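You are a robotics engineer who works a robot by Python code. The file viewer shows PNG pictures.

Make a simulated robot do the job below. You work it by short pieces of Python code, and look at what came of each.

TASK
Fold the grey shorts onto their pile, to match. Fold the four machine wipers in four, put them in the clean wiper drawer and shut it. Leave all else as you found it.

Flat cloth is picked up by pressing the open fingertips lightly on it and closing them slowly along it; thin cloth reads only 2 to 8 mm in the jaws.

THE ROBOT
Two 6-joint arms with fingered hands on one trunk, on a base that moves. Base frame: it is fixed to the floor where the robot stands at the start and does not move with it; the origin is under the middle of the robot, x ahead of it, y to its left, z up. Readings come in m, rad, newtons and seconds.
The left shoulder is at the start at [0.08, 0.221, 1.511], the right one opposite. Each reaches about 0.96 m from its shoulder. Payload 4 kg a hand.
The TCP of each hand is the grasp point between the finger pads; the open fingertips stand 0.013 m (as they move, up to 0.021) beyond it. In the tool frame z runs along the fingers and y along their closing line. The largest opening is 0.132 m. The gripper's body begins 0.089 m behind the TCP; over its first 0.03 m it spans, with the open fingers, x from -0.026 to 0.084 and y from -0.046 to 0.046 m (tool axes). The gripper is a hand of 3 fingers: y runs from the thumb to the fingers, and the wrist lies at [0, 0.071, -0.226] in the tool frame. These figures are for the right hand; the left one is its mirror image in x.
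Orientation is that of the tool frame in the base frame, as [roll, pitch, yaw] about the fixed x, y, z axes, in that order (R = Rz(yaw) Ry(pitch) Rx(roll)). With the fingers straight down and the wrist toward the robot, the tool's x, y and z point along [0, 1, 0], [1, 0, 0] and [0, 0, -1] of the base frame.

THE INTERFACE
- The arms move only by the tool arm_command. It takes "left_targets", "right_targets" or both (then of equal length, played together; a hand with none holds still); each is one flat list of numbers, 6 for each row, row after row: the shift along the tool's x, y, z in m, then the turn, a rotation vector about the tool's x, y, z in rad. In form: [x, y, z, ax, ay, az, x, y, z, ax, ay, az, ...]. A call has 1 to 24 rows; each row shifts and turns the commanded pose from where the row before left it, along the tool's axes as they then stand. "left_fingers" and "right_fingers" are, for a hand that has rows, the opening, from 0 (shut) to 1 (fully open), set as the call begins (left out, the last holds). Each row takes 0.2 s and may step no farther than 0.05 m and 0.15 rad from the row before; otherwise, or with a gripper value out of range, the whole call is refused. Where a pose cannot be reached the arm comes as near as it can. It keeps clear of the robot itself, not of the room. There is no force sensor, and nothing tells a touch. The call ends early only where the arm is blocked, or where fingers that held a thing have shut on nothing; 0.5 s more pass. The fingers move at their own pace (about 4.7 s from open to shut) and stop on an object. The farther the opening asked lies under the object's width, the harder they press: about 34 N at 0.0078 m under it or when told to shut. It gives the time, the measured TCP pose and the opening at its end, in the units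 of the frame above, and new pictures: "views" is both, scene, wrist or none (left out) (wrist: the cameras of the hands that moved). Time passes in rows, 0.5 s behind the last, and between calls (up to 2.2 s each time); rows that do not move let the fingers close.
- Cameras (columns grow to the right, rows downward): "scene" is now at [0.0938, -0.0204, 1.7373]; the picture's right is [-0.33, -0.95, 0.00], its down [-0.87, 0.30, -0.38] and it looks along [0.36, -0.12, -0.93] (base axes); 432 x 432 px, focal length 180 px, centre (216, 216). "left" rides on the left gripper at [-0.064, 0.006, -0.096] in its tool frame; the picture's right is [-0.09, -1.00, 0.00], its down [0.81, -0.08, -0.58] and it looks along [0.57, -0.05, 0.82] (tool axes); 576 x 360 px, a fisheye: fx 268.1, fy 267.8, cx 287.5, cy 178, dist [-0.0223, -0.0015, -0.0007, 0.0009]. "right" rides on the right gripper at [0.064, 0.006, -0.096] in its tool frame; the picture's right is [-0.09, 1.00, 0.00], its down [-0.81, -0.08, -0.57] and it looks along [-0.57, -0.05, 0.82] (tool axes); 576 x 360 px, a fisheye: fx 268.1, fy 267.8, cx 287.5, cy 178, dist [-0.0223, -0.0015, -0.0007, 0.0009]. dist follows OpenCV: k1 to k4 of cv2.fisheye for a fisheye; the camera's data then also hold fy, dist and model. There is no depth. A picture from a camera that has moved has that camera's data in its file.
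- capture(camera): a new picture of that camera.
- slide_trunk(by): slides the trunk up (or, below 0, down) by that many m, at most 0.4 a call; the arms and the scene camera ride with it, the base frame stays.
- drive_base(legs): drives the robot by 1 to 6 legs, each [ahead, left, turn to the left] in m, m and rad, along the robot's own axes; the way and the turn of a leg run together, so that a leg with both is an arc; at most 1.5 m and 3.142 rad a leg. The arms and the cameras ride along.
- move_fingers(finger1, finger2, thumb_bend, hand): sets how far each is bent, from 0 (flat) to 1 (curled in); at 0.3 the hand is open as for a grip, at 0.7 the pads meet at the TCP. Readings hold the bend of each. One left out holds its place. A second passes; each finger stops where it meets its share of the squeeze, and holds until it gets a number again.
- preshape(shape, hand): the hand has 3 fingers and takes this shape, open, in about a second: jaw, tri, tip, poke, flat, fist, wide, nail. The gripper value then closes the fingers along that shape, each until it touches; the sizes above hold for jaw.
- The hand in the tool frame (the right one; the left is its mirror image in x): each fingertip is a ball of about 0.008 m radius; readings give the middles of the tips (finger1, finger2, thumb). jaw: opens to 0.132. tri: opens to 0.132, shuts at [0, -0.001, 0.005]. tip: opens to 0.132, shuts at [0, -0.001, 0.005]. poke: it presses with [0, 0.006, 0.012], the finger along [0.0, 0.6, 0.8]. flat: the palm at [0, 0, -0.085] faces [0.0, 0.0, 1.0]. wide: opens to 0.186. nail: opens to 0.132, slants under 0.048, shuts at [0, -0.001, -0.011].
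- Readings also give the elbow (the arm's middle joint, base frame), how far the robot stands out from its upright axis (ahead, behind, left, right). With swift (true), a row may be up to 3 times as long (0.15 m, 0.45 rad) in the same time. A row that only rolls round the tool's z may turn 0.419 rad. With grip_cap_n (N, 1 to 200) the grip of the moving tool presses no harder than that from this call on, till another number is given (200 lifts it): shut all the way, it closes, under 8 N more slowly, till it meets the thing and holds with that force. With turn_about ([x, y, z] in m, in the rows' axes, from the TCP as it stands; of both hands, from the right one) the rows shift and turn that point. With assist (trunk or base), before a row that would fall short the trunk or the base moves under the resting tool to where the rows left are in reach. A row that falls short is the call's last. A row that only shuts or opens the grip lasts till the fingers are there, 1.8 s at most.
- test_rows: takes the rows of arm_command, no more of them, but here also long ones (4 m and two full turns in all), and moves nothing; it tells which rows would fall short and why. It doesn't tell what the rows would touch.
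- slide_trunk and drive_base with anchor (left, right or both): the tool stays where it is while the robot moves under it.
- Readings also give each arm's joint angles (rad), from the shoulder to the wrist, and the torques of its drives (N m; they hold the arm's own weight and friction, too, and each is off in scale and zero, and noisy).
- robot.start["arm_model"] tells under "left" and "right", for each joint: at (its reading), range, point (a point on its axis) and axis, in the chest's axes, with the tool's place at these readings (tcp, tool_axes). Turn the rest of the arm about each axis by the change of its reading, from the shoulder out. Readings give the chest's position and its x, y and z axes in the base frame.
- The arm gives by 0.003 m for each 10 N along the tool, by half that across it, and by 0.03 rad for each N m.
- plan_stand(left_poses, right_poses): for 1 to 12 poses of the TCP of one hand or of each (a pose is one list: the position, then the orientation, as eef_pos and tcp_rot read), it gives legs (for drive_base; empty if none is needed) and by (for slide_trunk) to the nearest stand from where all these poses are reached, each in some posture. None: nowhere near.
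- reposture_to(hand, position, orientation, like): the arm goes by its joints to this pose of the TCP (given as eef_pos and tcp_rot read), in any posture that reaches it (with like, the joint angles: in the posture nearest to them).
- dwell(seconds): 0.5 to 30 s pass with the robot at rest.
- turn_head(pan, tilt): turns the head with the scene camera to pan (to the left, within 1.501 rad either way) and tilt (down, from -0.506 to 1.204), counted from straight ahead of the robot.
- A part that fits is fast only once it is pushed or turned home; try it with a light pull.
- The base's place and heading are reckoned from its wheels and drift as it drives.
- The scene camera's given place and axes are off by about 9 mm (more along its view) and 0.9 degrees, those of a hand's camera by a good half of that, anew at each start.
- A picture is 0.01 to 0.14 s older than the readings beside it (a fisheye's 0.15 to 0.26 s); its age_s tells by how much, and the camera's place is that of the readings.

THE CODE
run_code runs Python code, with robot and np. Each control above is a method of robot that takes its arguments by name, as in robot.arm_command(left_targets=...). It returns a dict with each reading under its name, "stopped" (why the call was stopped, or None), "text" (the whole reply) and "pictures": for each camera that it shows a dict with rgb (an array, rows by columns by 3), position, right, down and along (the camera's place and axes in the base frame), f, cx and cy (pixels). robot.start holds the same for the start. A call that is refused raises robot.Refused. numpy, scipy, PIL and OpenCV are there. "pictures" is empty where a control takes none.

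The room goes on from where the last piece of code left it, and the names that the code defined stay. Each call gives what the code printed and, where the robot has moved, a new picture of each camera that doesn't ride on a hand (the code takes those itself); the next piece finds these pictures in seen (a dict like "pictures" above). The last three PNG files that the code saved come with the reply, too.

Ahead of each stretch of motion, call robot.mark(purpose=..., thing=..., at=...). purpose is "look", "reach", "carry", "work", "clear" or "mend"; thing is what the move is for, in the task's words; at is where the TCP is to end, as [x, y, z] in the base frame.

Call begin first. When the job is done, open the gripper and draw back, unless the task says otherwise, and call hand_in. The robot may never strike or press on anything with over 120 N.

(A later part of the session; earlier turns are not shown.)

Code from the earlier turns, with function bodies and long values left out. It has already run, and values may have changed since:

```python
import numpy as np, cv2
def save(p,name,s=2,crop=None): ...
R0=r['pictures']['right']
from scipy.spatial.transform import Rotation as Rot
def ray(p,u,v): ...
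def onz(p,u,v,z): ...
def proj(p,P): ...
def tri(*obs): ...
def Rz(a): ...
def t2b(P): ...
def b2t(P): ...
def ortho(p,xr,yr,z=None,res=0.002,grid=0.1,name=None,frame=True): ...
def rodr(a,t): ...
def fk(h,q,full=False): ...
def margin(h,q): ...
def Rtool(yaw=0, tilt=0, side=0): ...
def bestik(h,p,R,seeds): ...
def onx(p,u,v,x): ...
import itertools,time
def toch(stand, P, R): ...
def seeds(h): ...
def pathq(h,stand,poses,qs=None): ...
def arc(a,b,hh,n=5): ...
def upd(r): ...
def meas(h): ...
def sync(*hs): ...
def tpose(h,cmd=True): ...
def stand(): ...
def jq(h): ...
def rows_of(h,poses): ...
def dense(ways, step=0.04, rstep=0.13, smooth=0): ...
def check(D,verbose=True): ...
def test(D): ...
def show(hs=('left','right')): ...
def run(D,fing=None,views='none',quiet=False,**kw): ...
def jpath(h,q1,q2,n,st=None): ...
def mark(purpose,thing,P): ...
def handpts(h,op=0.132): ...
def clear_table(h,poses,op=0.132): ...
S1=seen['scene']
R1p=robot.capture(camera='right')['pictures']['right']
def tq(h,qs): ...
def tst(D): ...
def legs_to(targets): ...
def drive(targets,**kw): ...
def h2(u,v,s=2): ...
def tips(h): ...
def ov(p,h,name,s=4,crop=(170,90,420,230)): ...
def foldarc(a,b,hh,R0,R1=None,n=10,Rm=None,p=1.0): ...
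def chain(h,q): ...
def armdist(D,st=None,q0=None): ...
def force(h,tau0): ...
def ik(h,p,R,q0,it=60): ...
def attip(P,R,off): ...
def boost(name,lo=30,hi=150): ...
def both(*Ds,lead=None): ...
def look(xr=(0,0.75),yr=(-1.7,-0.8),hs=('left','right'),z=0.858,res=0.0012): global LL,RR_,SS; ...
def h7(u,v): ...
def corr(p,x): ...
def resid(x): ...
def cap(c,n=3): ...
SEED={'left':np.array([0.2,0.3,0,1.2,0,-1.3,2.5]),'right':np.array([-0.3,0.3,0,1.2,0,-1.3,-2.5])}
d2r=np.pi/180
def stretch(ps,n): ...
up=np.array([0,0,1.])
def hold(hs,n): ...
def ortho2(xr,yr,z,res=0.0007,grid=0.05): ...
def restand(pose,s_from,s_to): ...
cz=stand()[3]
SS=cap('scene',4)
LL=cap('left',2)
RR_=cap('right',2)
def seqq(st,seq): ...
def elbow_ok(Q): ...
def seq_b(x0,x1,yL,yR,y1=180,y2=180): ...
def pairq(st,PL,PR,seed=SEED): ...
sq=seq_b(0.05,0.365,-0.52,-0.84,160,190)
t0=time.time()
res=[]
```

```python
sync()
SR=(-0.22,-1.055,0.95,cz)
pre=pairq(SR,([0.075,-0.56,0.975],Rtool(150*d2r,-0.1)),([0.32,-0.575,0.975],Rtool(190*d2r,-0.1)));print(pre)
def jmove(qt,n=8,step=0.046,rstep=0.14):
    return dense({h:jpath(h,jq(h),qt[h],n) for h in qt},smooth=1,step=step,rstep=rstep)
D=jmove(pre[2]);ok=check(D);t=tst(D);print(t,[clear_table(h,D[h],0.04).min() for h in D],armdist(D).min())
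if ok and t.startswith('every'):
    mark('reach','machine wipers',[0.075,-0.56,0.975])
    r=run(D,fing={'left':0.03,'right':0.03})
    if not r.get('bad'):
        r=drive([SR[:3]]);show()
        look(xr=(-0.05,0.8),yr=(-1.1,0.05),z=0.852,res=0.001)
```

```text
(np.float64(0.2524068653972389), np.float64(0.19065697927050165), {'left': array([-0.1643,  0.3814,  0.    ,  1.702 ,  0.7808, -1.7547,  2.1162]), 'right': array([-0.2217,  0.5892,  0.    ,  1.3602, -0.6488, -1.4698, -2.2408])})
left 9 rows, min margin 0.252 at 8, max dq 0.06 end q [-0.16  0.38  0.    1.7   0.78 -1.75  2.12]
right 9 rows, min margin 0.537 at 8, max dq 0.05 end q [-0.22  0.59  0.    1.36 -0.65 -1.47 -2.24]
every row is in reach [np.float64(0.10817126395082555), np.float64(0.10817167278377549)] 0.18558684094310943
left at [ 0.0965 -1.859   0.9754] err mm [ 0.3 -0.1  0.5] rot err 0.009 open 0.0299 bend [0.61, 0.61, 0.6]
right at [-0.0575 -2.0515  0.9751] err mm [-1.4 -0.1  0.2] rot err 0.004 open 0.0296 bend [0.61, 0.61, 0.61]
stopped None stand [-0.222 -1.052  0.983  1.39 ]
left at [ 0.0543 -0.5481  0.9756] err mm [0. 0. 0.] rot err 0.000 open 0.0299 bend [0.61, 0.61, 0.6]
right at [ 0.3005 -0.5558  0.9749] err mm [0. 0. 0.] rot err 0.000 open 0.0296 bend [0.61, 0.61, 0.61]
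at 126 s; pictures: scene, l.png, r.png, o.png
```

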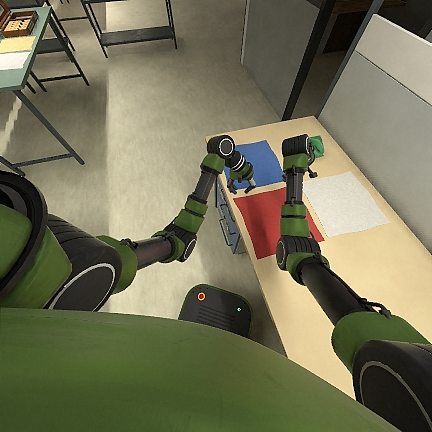

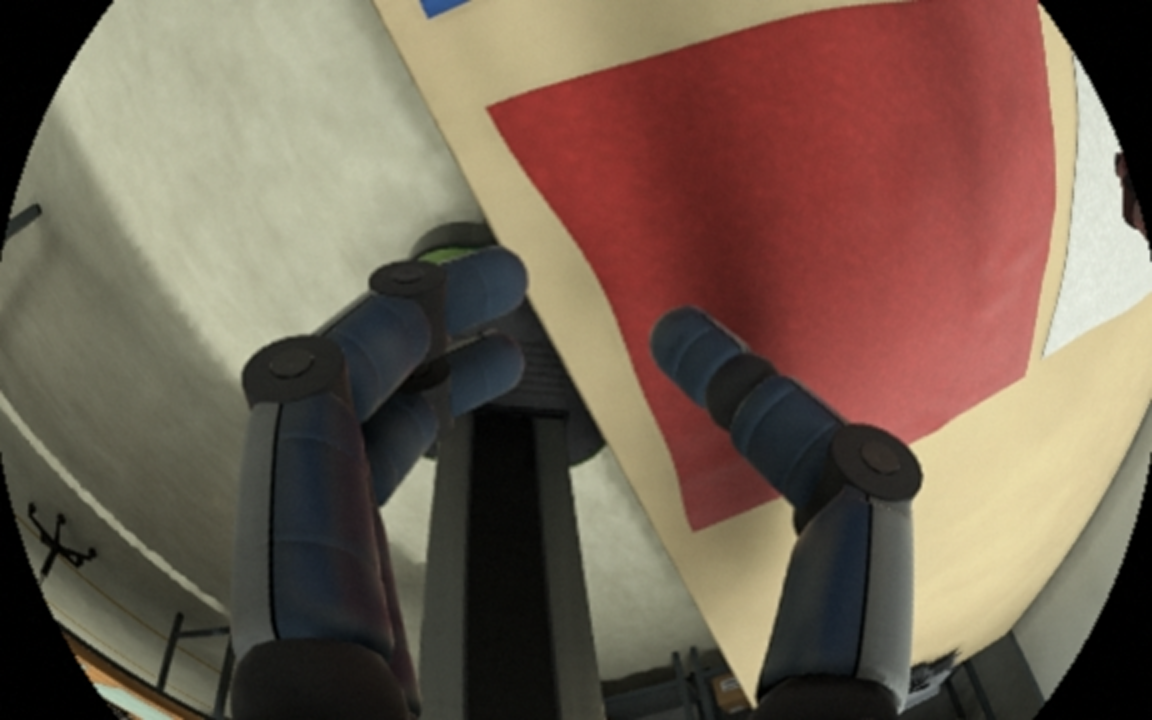

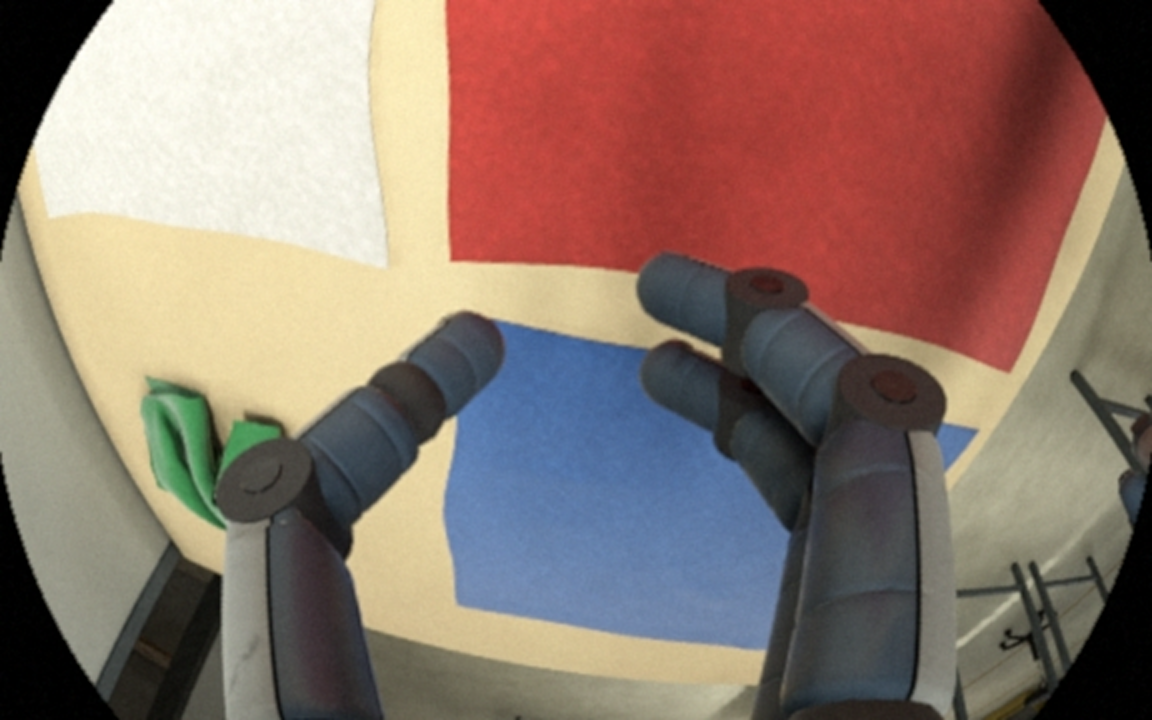

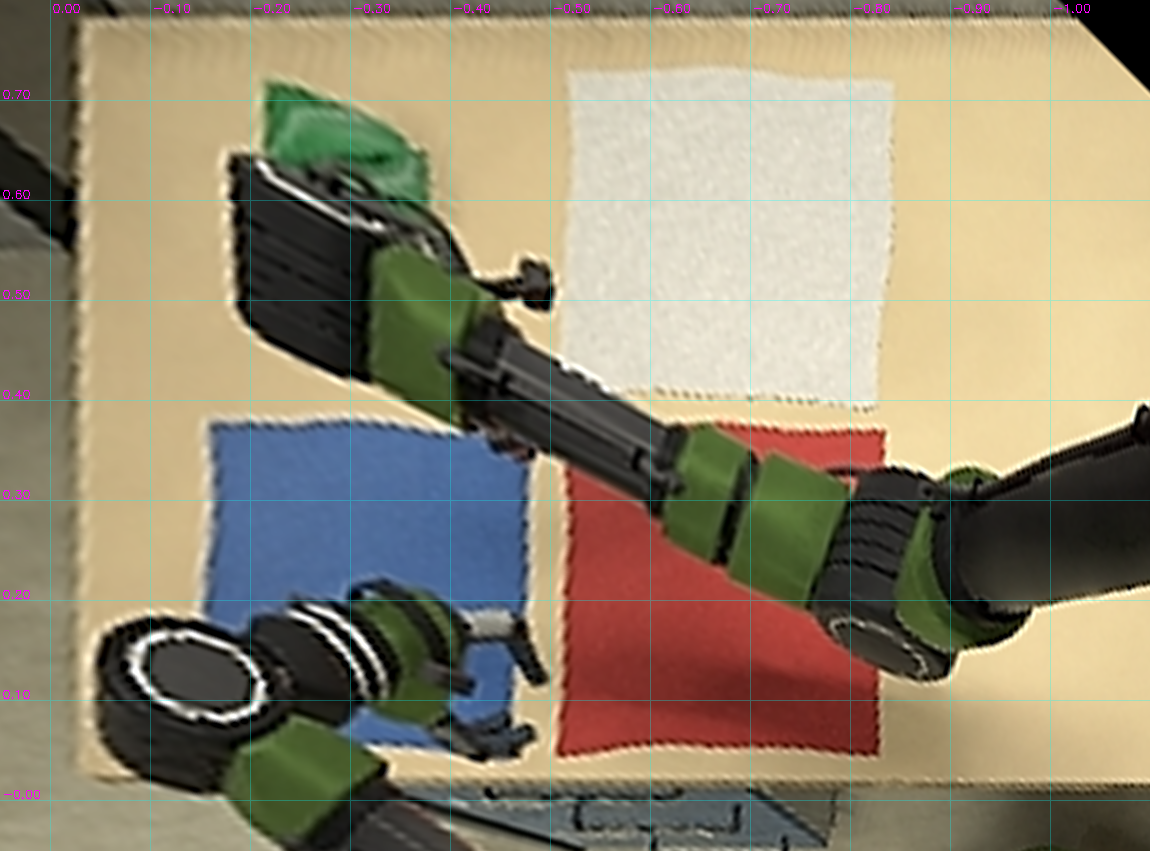

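```python
def px(p,u,v,z=0.852): return b2t(onz(p,*h2(u,v),z))
print('NL',px(LL,487,107),px(RR_,1011,373),b2t(tri((LL,*h2(487,107)),(RR_,*h2(1011,373)))[0]))
print('FL',px(RR_,451,261),'NR',px(LL,693,531),'FR',px(LL,1026,376))
print('blue NR',px(LL,428,19),px(RR_,978,430),'blue FL',px(RR_,458,604))
print('white NL',px(RR_,388,267),'FL',px(RR_,50,218),'NR',px(LL,1044,357))
for uv in [(450,150),(448,50),(600,268)]: print(px(RR_,*uv))
for uv in [(560,85),(560,220)]: print(px(LL,*uv))
save(SS,'s.png',10,(200,160,280,270))
```

```text
NL [ 0.0466 -0.5094  0.852 ] [ 0.0397 -0.5002  0.852 ] [ 0.0487 -0.5066  0.8607]
FL [ 0.3668 -0.5054  0.852 ] NR [ 0.0478 -0.8251  0.852 ] FR [ 0.3685 -0.8345  0.852 ]
blue NR [ 0.0418 -0.4646  0.852 ] [ 0.0374 -0.4535  0.852 ] blue FL [ 0.3763 -0.1589  0.852 ]
white NL [ 0.3999 -0.4977  0.852 ] FL [ 0.7148 -0.5138  0.852 ] NR [ 0.3915 -0.824   0.852 ]
[ 0.3683 -0.5595  0.852 ]
[ 0.3715 -0.6038  0.852 ]
[ 0.2972 -0.5127  0.852 ]
[ 0.0769 -0.5134  0.852 ]
[ 0.0532 -0.5684  0.852 ]
at 126 s; pictures: s.png
```

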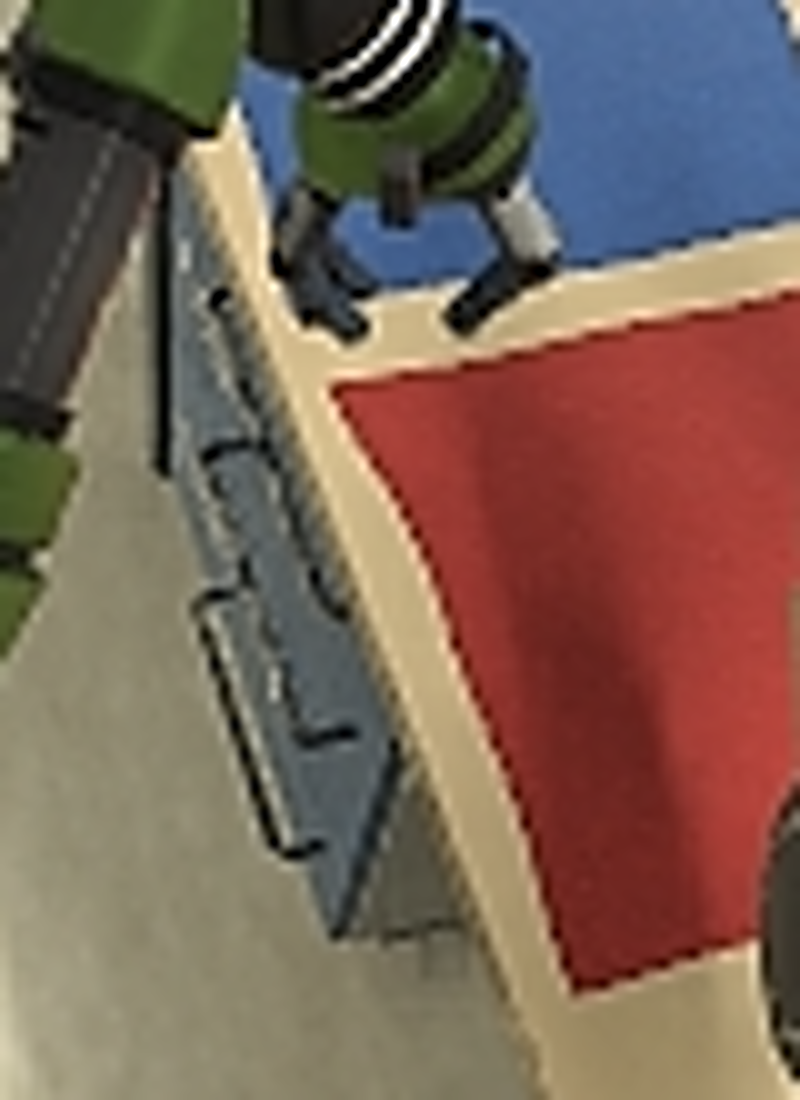

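```python
sync()
ZC=0.8625
gL=np.array([0.076,-0.535,ZC]);gR=np.array([0.339,-0.524,ZC])
RL=Rtool(150*d2r,0.025);RR=Rtool(195*d2r,0.025)
eL=np.array([0.076,-0.79,0.888]);eR=np.array([0.34,-0.807,0.888])
RLe=Rz(5*d2r)@Rot.from_rotvec([0.5,0,0]).as_matrix()@RL;RRe=Rz(-10*d2r)@Rot.from_rotvec([0.42,0,0]).as_matrix()@RR;print(RLe[:,2],RRe[:,2])
Dall=dense({'left':[(gL,RL)]+foldarc(gL,eL,0.085,RL,RLe,p=0.7),'right':[(gR,RR)]+foldarc(gR,eR,0.085,RR,RRe,p=0.7)},smooth=1)
ok=check(Dall);t=tst(Dall);print(t,armdist(Dall).min())
def pinch(G,thing,op=0.03,above=0.018,n=7,lim=(0.0006,0.006)):
    D=dense({h:[(G[h][0]+above*up,G[h][1]),G[h]] for h in G},step=[0.03,0.006])
    t=tst(D)
    if not t.startswith('every'): print(t);return False
    mark('reach',thing,list(G.values())[0][0])
    r=run(D,fing={h:op for h in G})
    if r.get('bad'): return False
    errs={h:(tpose(h,False)[0]-tpose(h)[0])[2] for h in G}
    if not all(lim[0]<e<lim[1] for e in errs.values()): print('touch?',errs);return False
    mark('work',thing,list(G.values())[0][0])
    r=run(hold(G,n),fing={h:0 for h in G});return not r.get('bad')
def wrists(hs=('left','right')):
    global LL,RR_
    if 'left' in hs: LL=cap('left',1);save(LL,'l.png')
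    if 'right' in hs: RR_=cap('right',1);save(RR_,'r.png')
if ok and t.startswith('every'):
    print(pinch({'left':(gL,RL),'right':(gR,RR)},'machine wipers'));wrists()
```

```text
[-0.0643  0.4865 -0.8713] [ 0.046   0.3998 -0.9154]
left 12 rows, min margin 0.310 at 0, max dq 0.15 end q [-1.02  0.04  0.    1.89 -0.17 -1.38  2.58]
right 12 rows, min margin 0.505 at 10, max dq 0.26 end q [ 0.3  -0.13  0.    2.03 -0.17 -1.05 -2.38]
every row is in reach 0.1632323681466667
left at [ 0.0765 -0.5348  0.8651] err mm [0.5 0.2 2.6] rot err 0.005 open 0.0303 bend [0.61, 0.61, 0.6]
right at [ 0.3398 -0.5233  0.8651] err mm [0.8 0.7 2.6] rot err 0.008 open 0.0299 bend [0.61, 0.61, 0.61]
left at [ 0.0767 -0.5345  0.8647] err mm [0.7 0.5 2.2] rot err 0.004 open 0.0 bend [0.76, 0.72, 0.75]
right at [ 0.3384 -0.5233  0.8643] err mm [-0.6  0.7  1.8] rot err 0.002 open 0.0 bend [0.72, 0.71, 0.7]
True
at 131 s; pictures: scene, l.png, r.png
```

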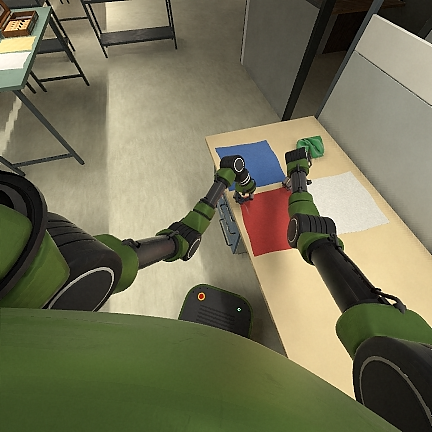

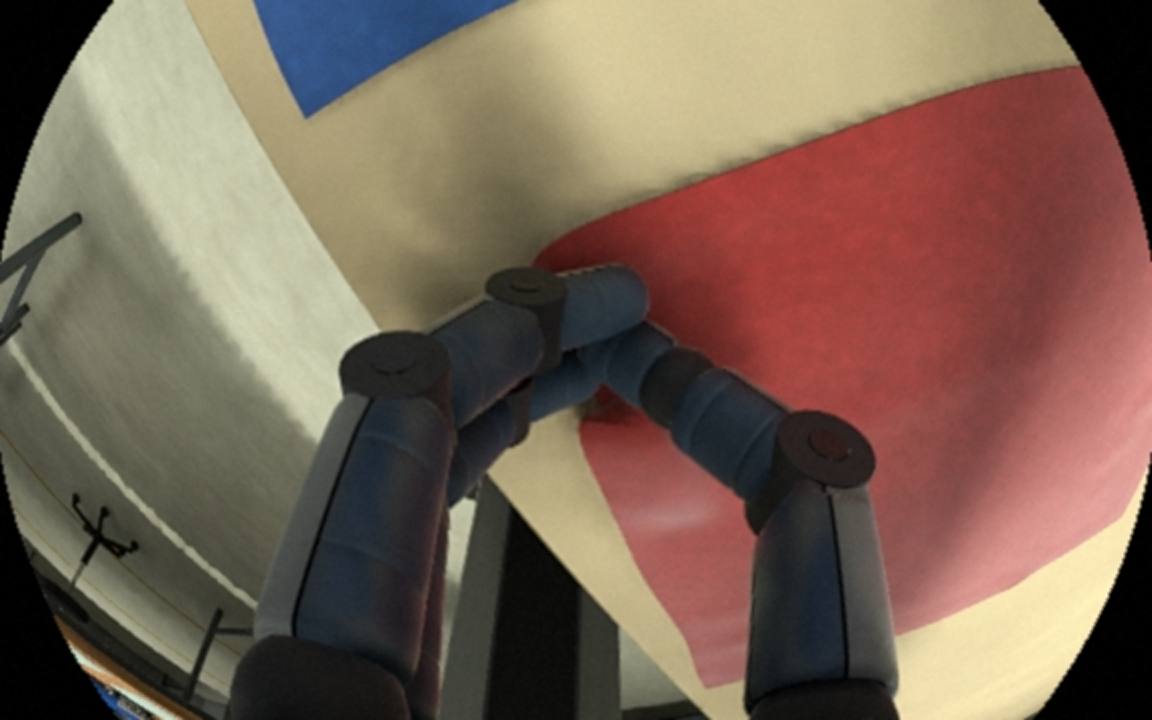

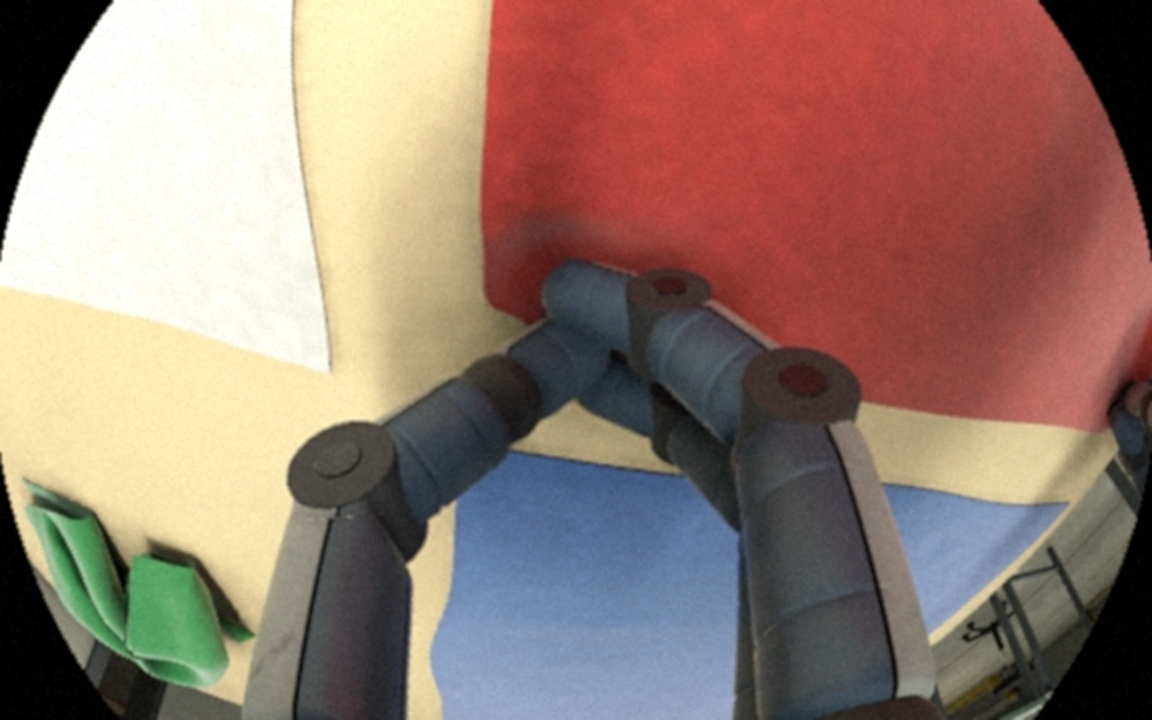

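```python
D=dense({'left':[(gL+[0,-0.004,0.025],RL)],'right':[(gR+[0,-0.004,0.025],RR)]},step=0.009)
r=run(D);wrists()
```

```text
left at [ 0.0764 -0.5386  0.8872] err mm [ 0.4  0.4 -0.3] rot err 0.003 open 0.0 bend [0.76, 0.73, 0.77]
right at [ 0.3382 -0.5276  0.8869] err mm [-0.8  0.4 -0.6] rot err 0.003 open 0.0 bend [0.76, 0.71, 0.73]
at 133 s; pictures: scene, l.png, r.png
```

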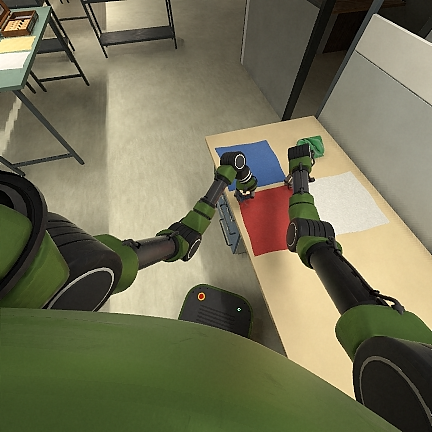

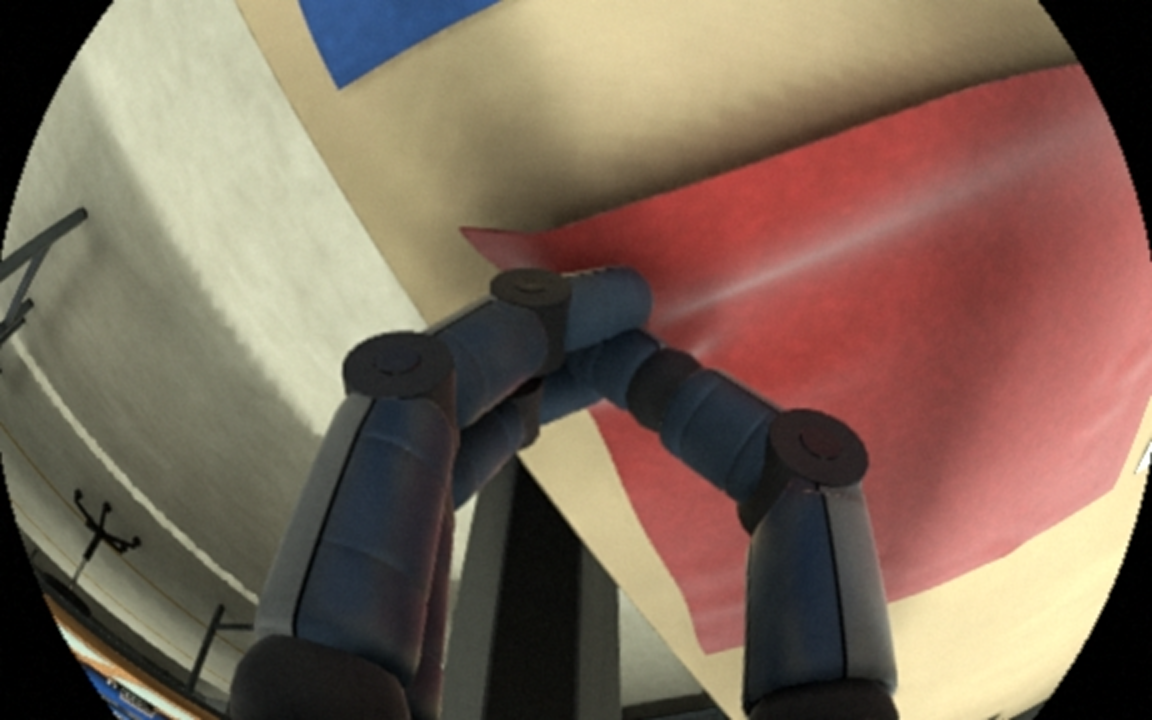

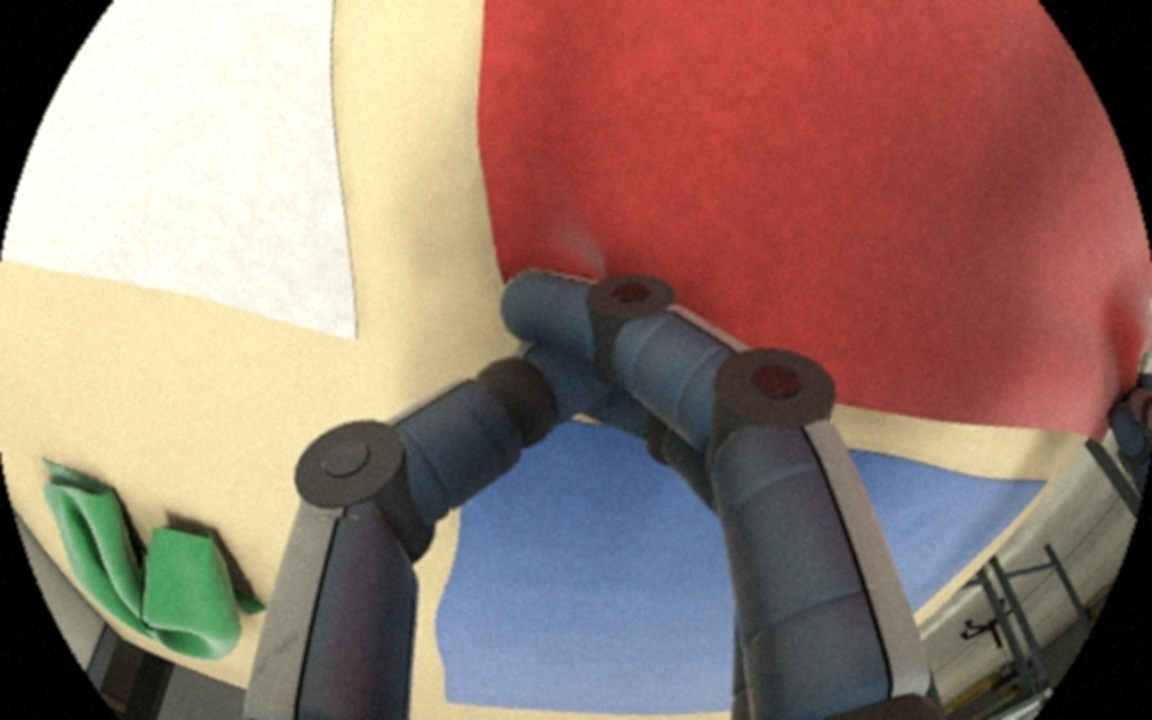

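```python
wl=foldarc(gL,eL,0.085,RL,RLe,n=14,p=0.7)[1:];wr=foldarc(gR,eR,0.085,RR,RRe,n=14,p=0.7)[1:]
D=dense({'left':wl,'right':wr},smooth=1,step=0.022)
ok=check(D);t=tst(D);print(t)
if ok and t.startswith('every'):
    mark('work','machine wipers',eL)
    r=run(D);look(xr=(-0.05,0.5),yr=(-1.0,-0.4),z=0.853,res=0.0008)
```

```text
left 15 rows, min margin 0.341 at 4, max dq 0.09 end q [-1.02  0.04  0.    1.89 -0.17 -1.38  2.58]
right 15 rows, min margin 0.503 at 12, max dq 0.17 end q [ 0.3  -0.13  0.    2.03 -0.17 -1.05 -2.38]
every row is in reach
left at [ 0.0765 -0.7913  0.8886] err mm [ 0.5 -1.3  0.6] rot err 0.003 open 0.0 bend [0.76, 0.73, 0.76]
right at [ 0.3396 -0.8075  0.8877] err mm [-0.4 -0.5 -0.3] rot err 0.003 open 0.0 bend [0.76, 0.71, 0.73]
at 136 s; pictures: scene, l.png, r.png, o.png
```

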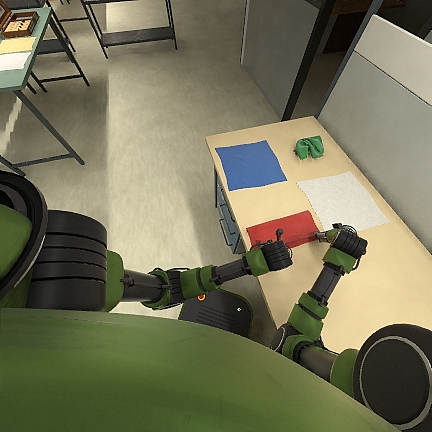

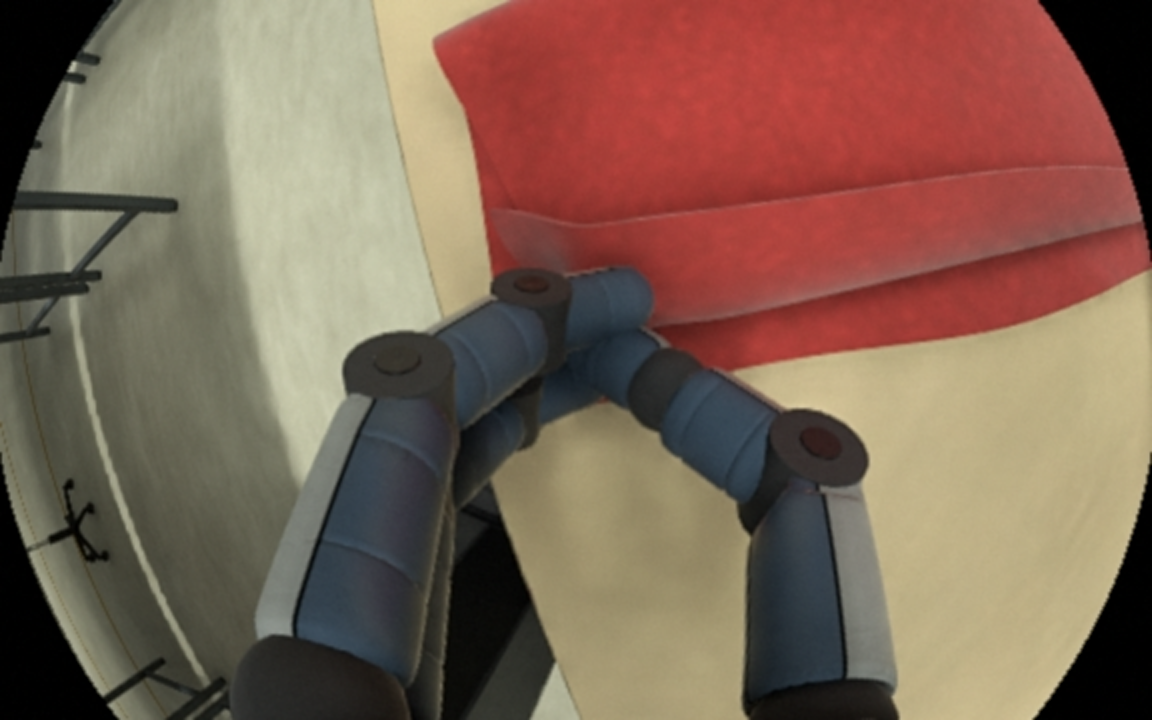

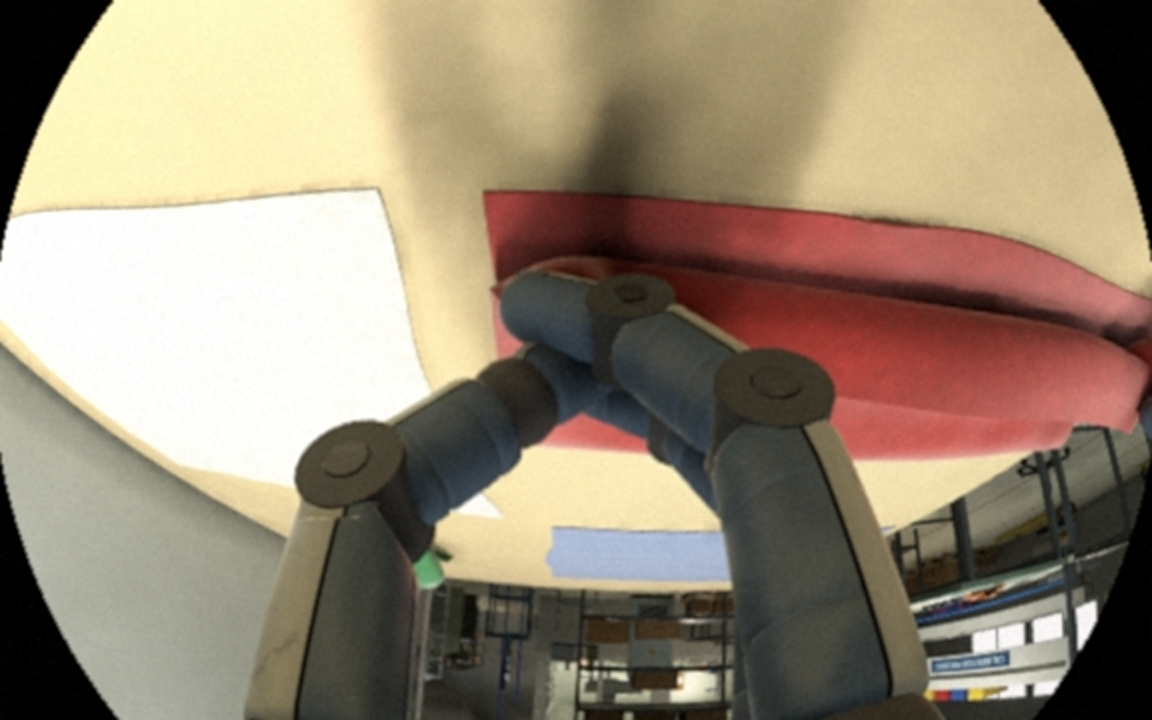

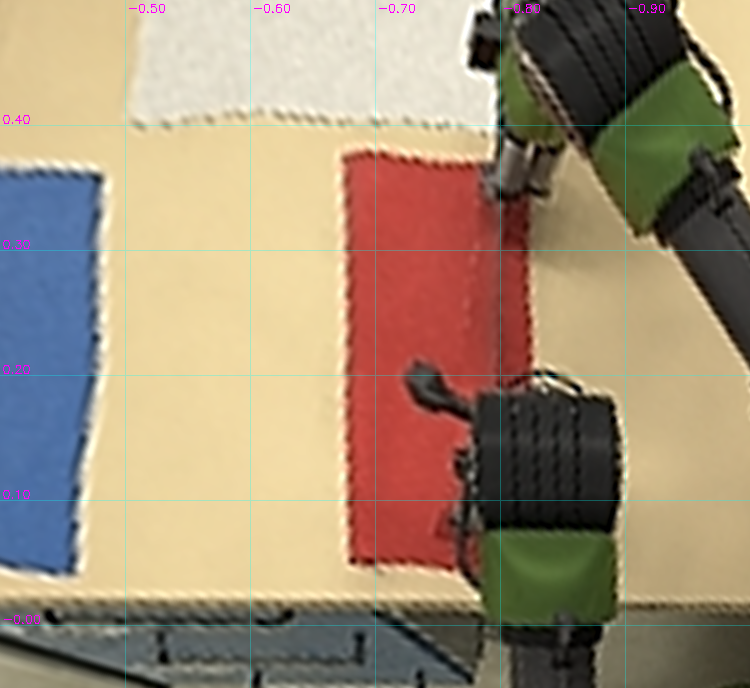

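```python
mark('clear','machine wipers',eL+[0,0,0.02])
D=dense({'left':[(eL+[0,0,0.008],RLe)],'right':[(eR+[0,0,0.008],RRe)]},step=0.0016)
r=run(D,fing={'left':0.03,'right':0.03});look(xr=(-0.05,0.5),yr=(-1.0,-0.4),z=0.853,res=0.0008)
```

```text
left at [ 0.0761 -0.7905  0.8956] err mm [ 0.1 -0.5 -0.4] rot err 0.005 open 0.0313 bend [0.61, 0.61, 0.6]
right at [ 0.339  -0.8062  0.8959] err mm [-1.   0.8 -0.1] rot err 0.004 open 0.0306 bend [0.61, 0.61, 0.6]
at 139 s; pictures: scene, l.png, r.png, o.png
```

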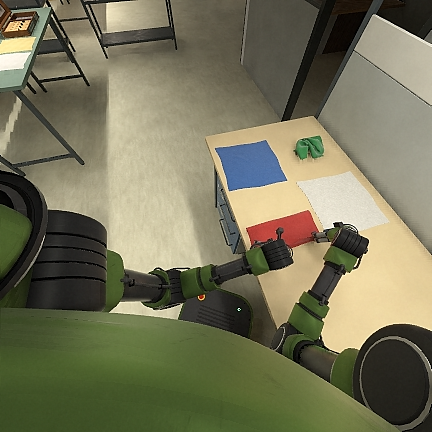

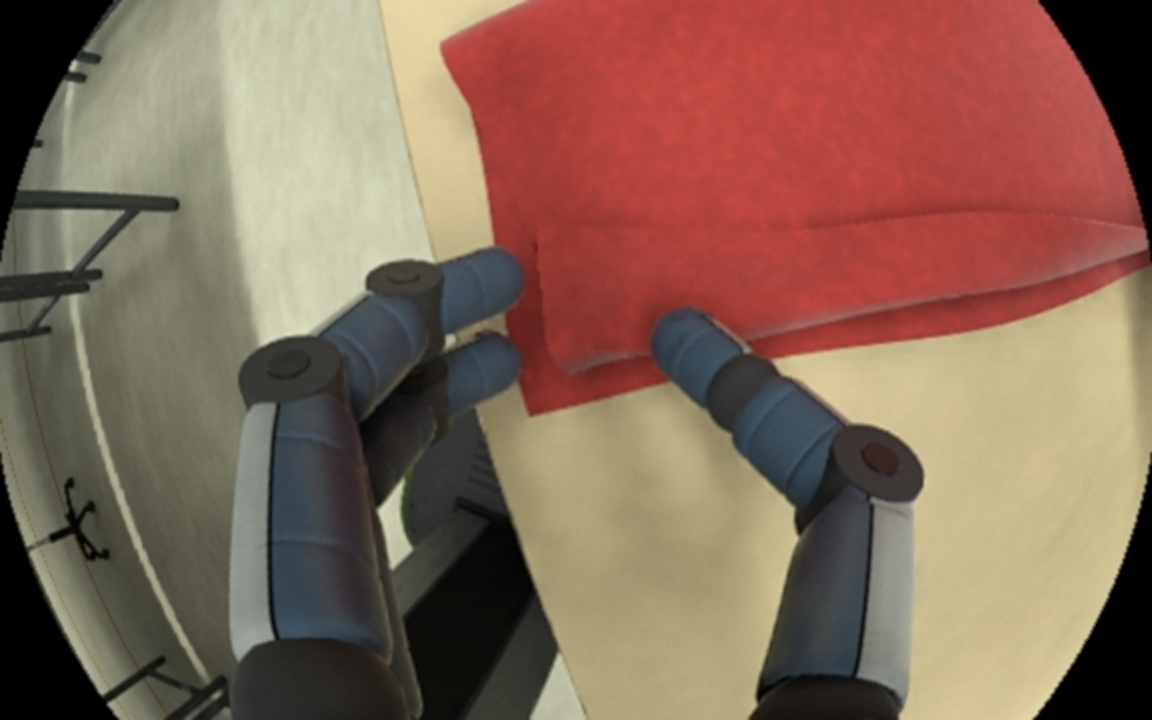

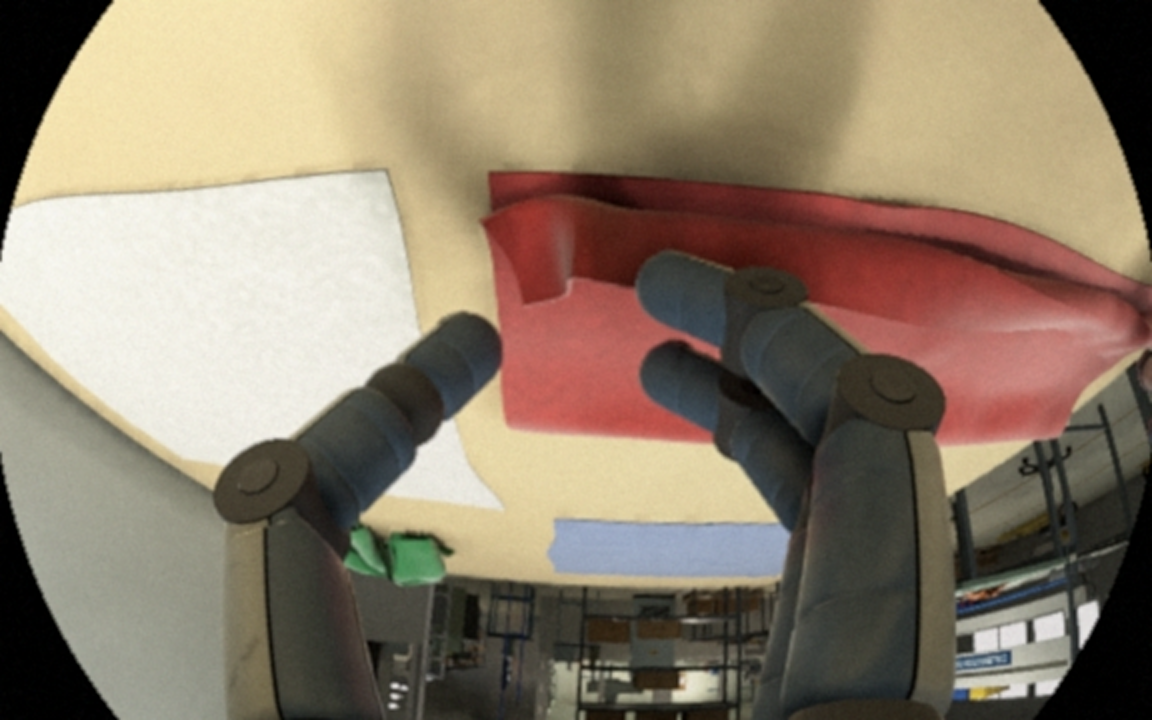

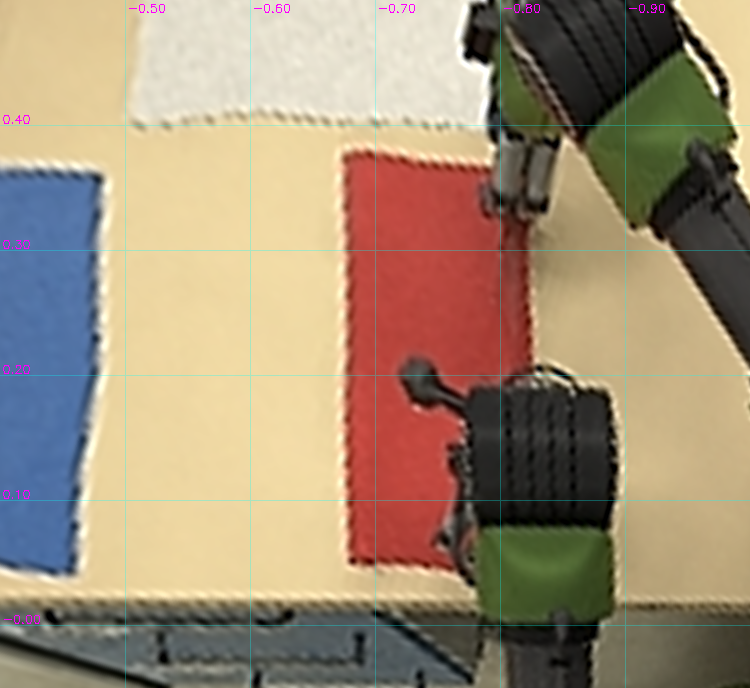

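```python
sync()
RL=Rtool(160*d2r,0.015);RR=Rtool(180*d2r,0.015)
zr=0.8695
wl=[([0.105,-0.745,0.895],Rtool(158*d2r,0,-0.15)),([0.112,-0.738,zr+0.003],RL),([0.112,-0.75,zr],RL),([0.112,-0.85,zr],RL)]
wr=[([0.315,-0.755,0.895],Rtool(183*d2r,0,-0.15)),([0.305,-0.748,zr+0.003],RR),([0.305,-0.76,zr],RR),([0.305,-0.86,zr],RR)]
D=dense({'left':wl,'right':wr},step=[0.014,0.008,0.008,0.012])
ok=check(D);t=tst(D);print(t,armdist(D).min())
```

```text
left 20 rows, min margin 0.289 at 19, max dq 0.10 end q [-0.9   0.1   0.    1.8   0.28 -1.28  2.71]
right 20 rows, min margin 0.509 at 8, max dq 0.07 end q [ 0.16 -0.09  0.    2.01 -0.48 -1.43 -2.38]
every row is in reach 0.1301690262110885
at 139 s; pictures: scene
```

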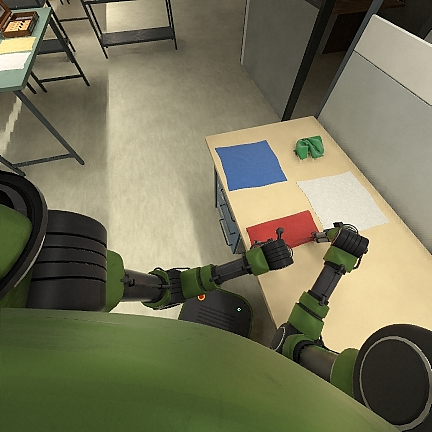

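```python
mark('work','machine wipers',wl[-1][0])
r=run(D,fing={'left':0.07,'right':0.07});look(xr=(-0.05,0.5),yr=(-1.0,-0.4),z=0.853,res=0.0008)
```

```text
left at [ 0.1122 -0.8486  0.8696] err mm [0.2 1.4 0.1] rot err 0.007 open 0.0697 bend [0.49, 0.49, 0.49]
right at [ 0.3049 -0.8592  0.8692] err mm [-0.1  0.8 -0.3] rot err 0.006 open 0.0697 bend [0.49, 0.49, 0.49]
at 143 s; pictures: scene, l.png, r.png, o.png
```

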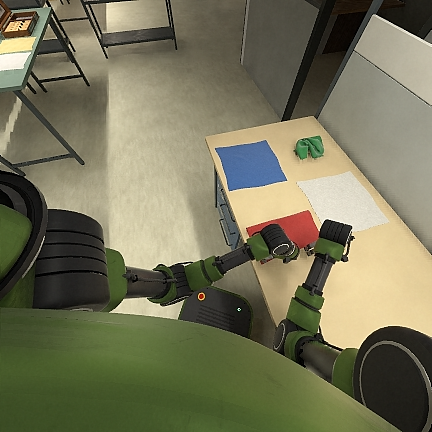

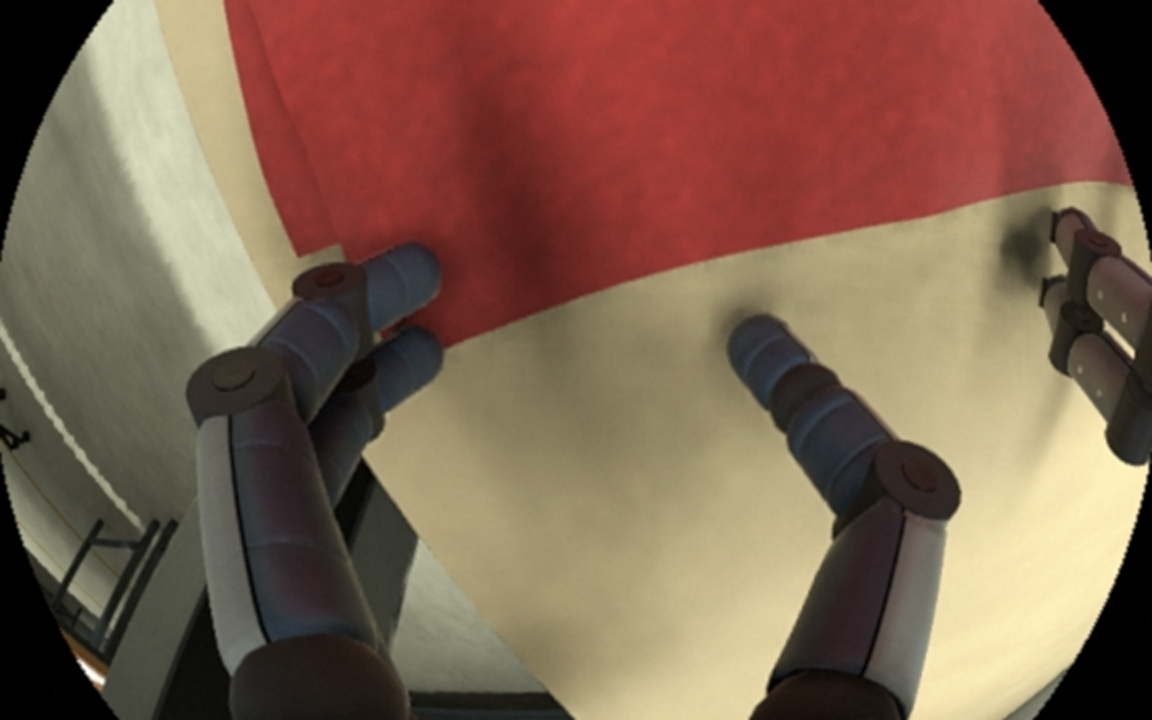

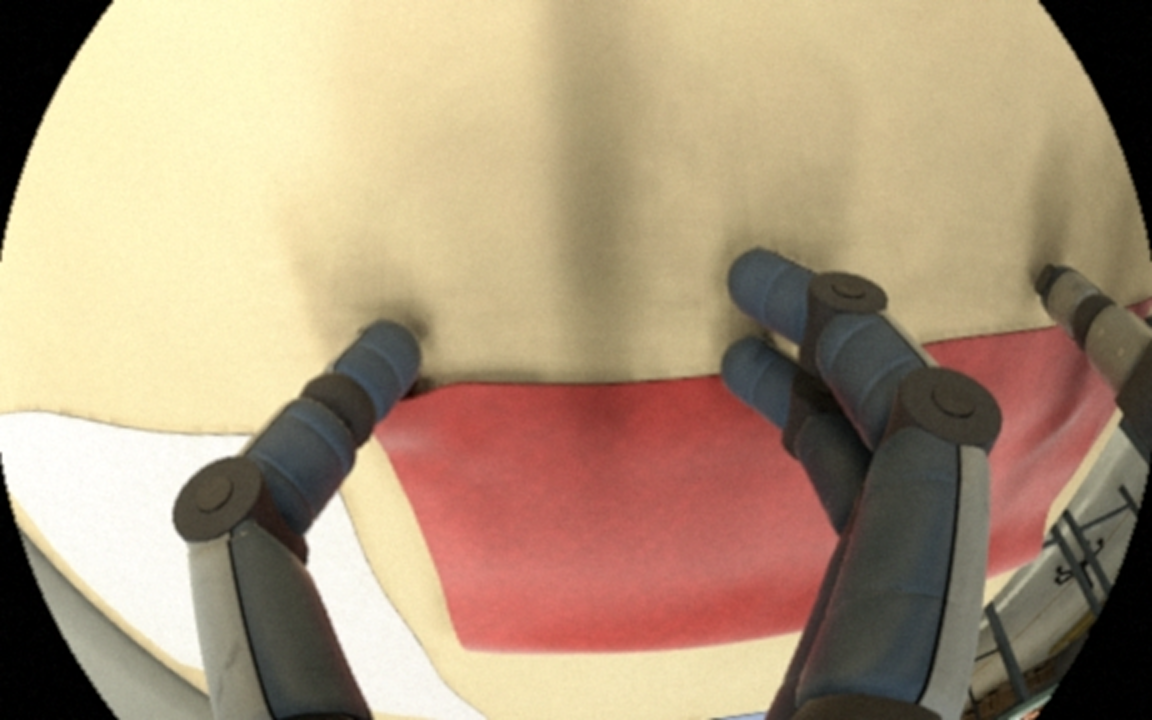

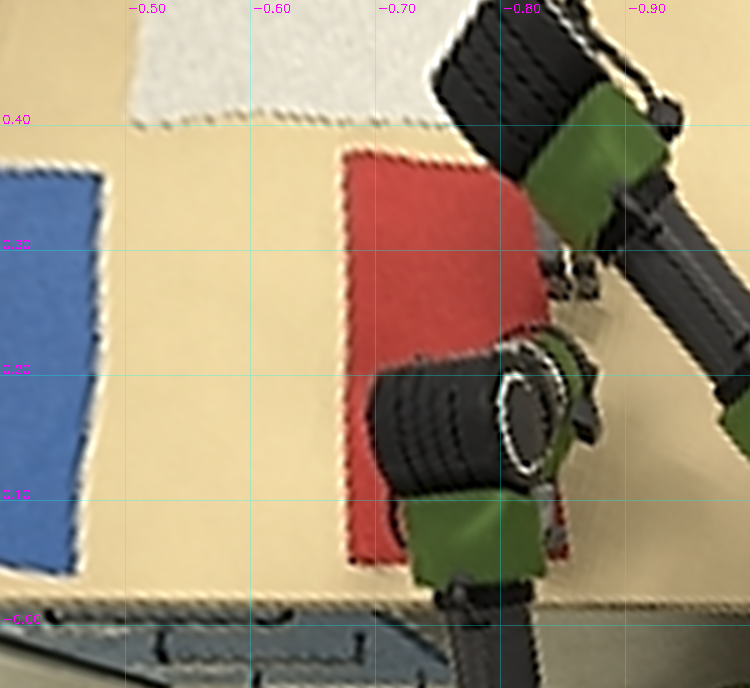

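```python
sync()
RL=Rtool(172*d2r,0.02,0.02);RR=Rtool(186*d2r,0.02,-0.02)
hL=np.array([0.345,-0.697,0.925]);hR=np.array([0.34,-0.815,0.925])
wl=[([0.125,-0.835,0.90],Rtool(160*d2r)),([0.19,-0.73,0.935],Rtool(165*d2r)),([0.28,-0.69,0.935],RL),(hL,RL)]
wr=[([0.315,-0.862,0.90],Rtool(181*d2r)),([0.335,-0.855,0.925],RR),([0.34,-0.835,0.925],RR),(hR,RR)]
D=dense({'left':wl,'right':wr},step=0.035,smooth=1)
ok=check(D);t=tst(D);print(t,armdist(D).min())
if ok and t.startswith('every'):
    mark('reach','machine wipers',hL)
    r=run(D,fing={'left':0.03,'right':0.03});wrists();ortho2((0.0,0.45),(-0.95,-0.6),0.853)
```

```text
left 10 rows, min margin 0.301 at 0, max dq 0.31 end q [-0.71  0.94  0.    0.6   0.34 -0.94  2.62]
right 10 rows, min margin 0.416 at 4, max dq 0.07 end q [ 0.17  0.09  0.    1.99 -0.41 -1.52 -2.53]
every row is in reach 0.11810466182421364
left at [ 0.3457 -0.6969  0.9241] err mm [ 0.7  0.1 -0.9] rot err 0.005 open 0.0303 bend [0.61, 0.61, 0.61]
right at [ 0.341  -0.815   0.9241] err mm [ 1.   0.  -0.9] rot err 0.003 open 0.0299 bend [0.61, 0.61, 0.61]
at 146 s; pictures: scene, l.png, r.png, o2.png
```

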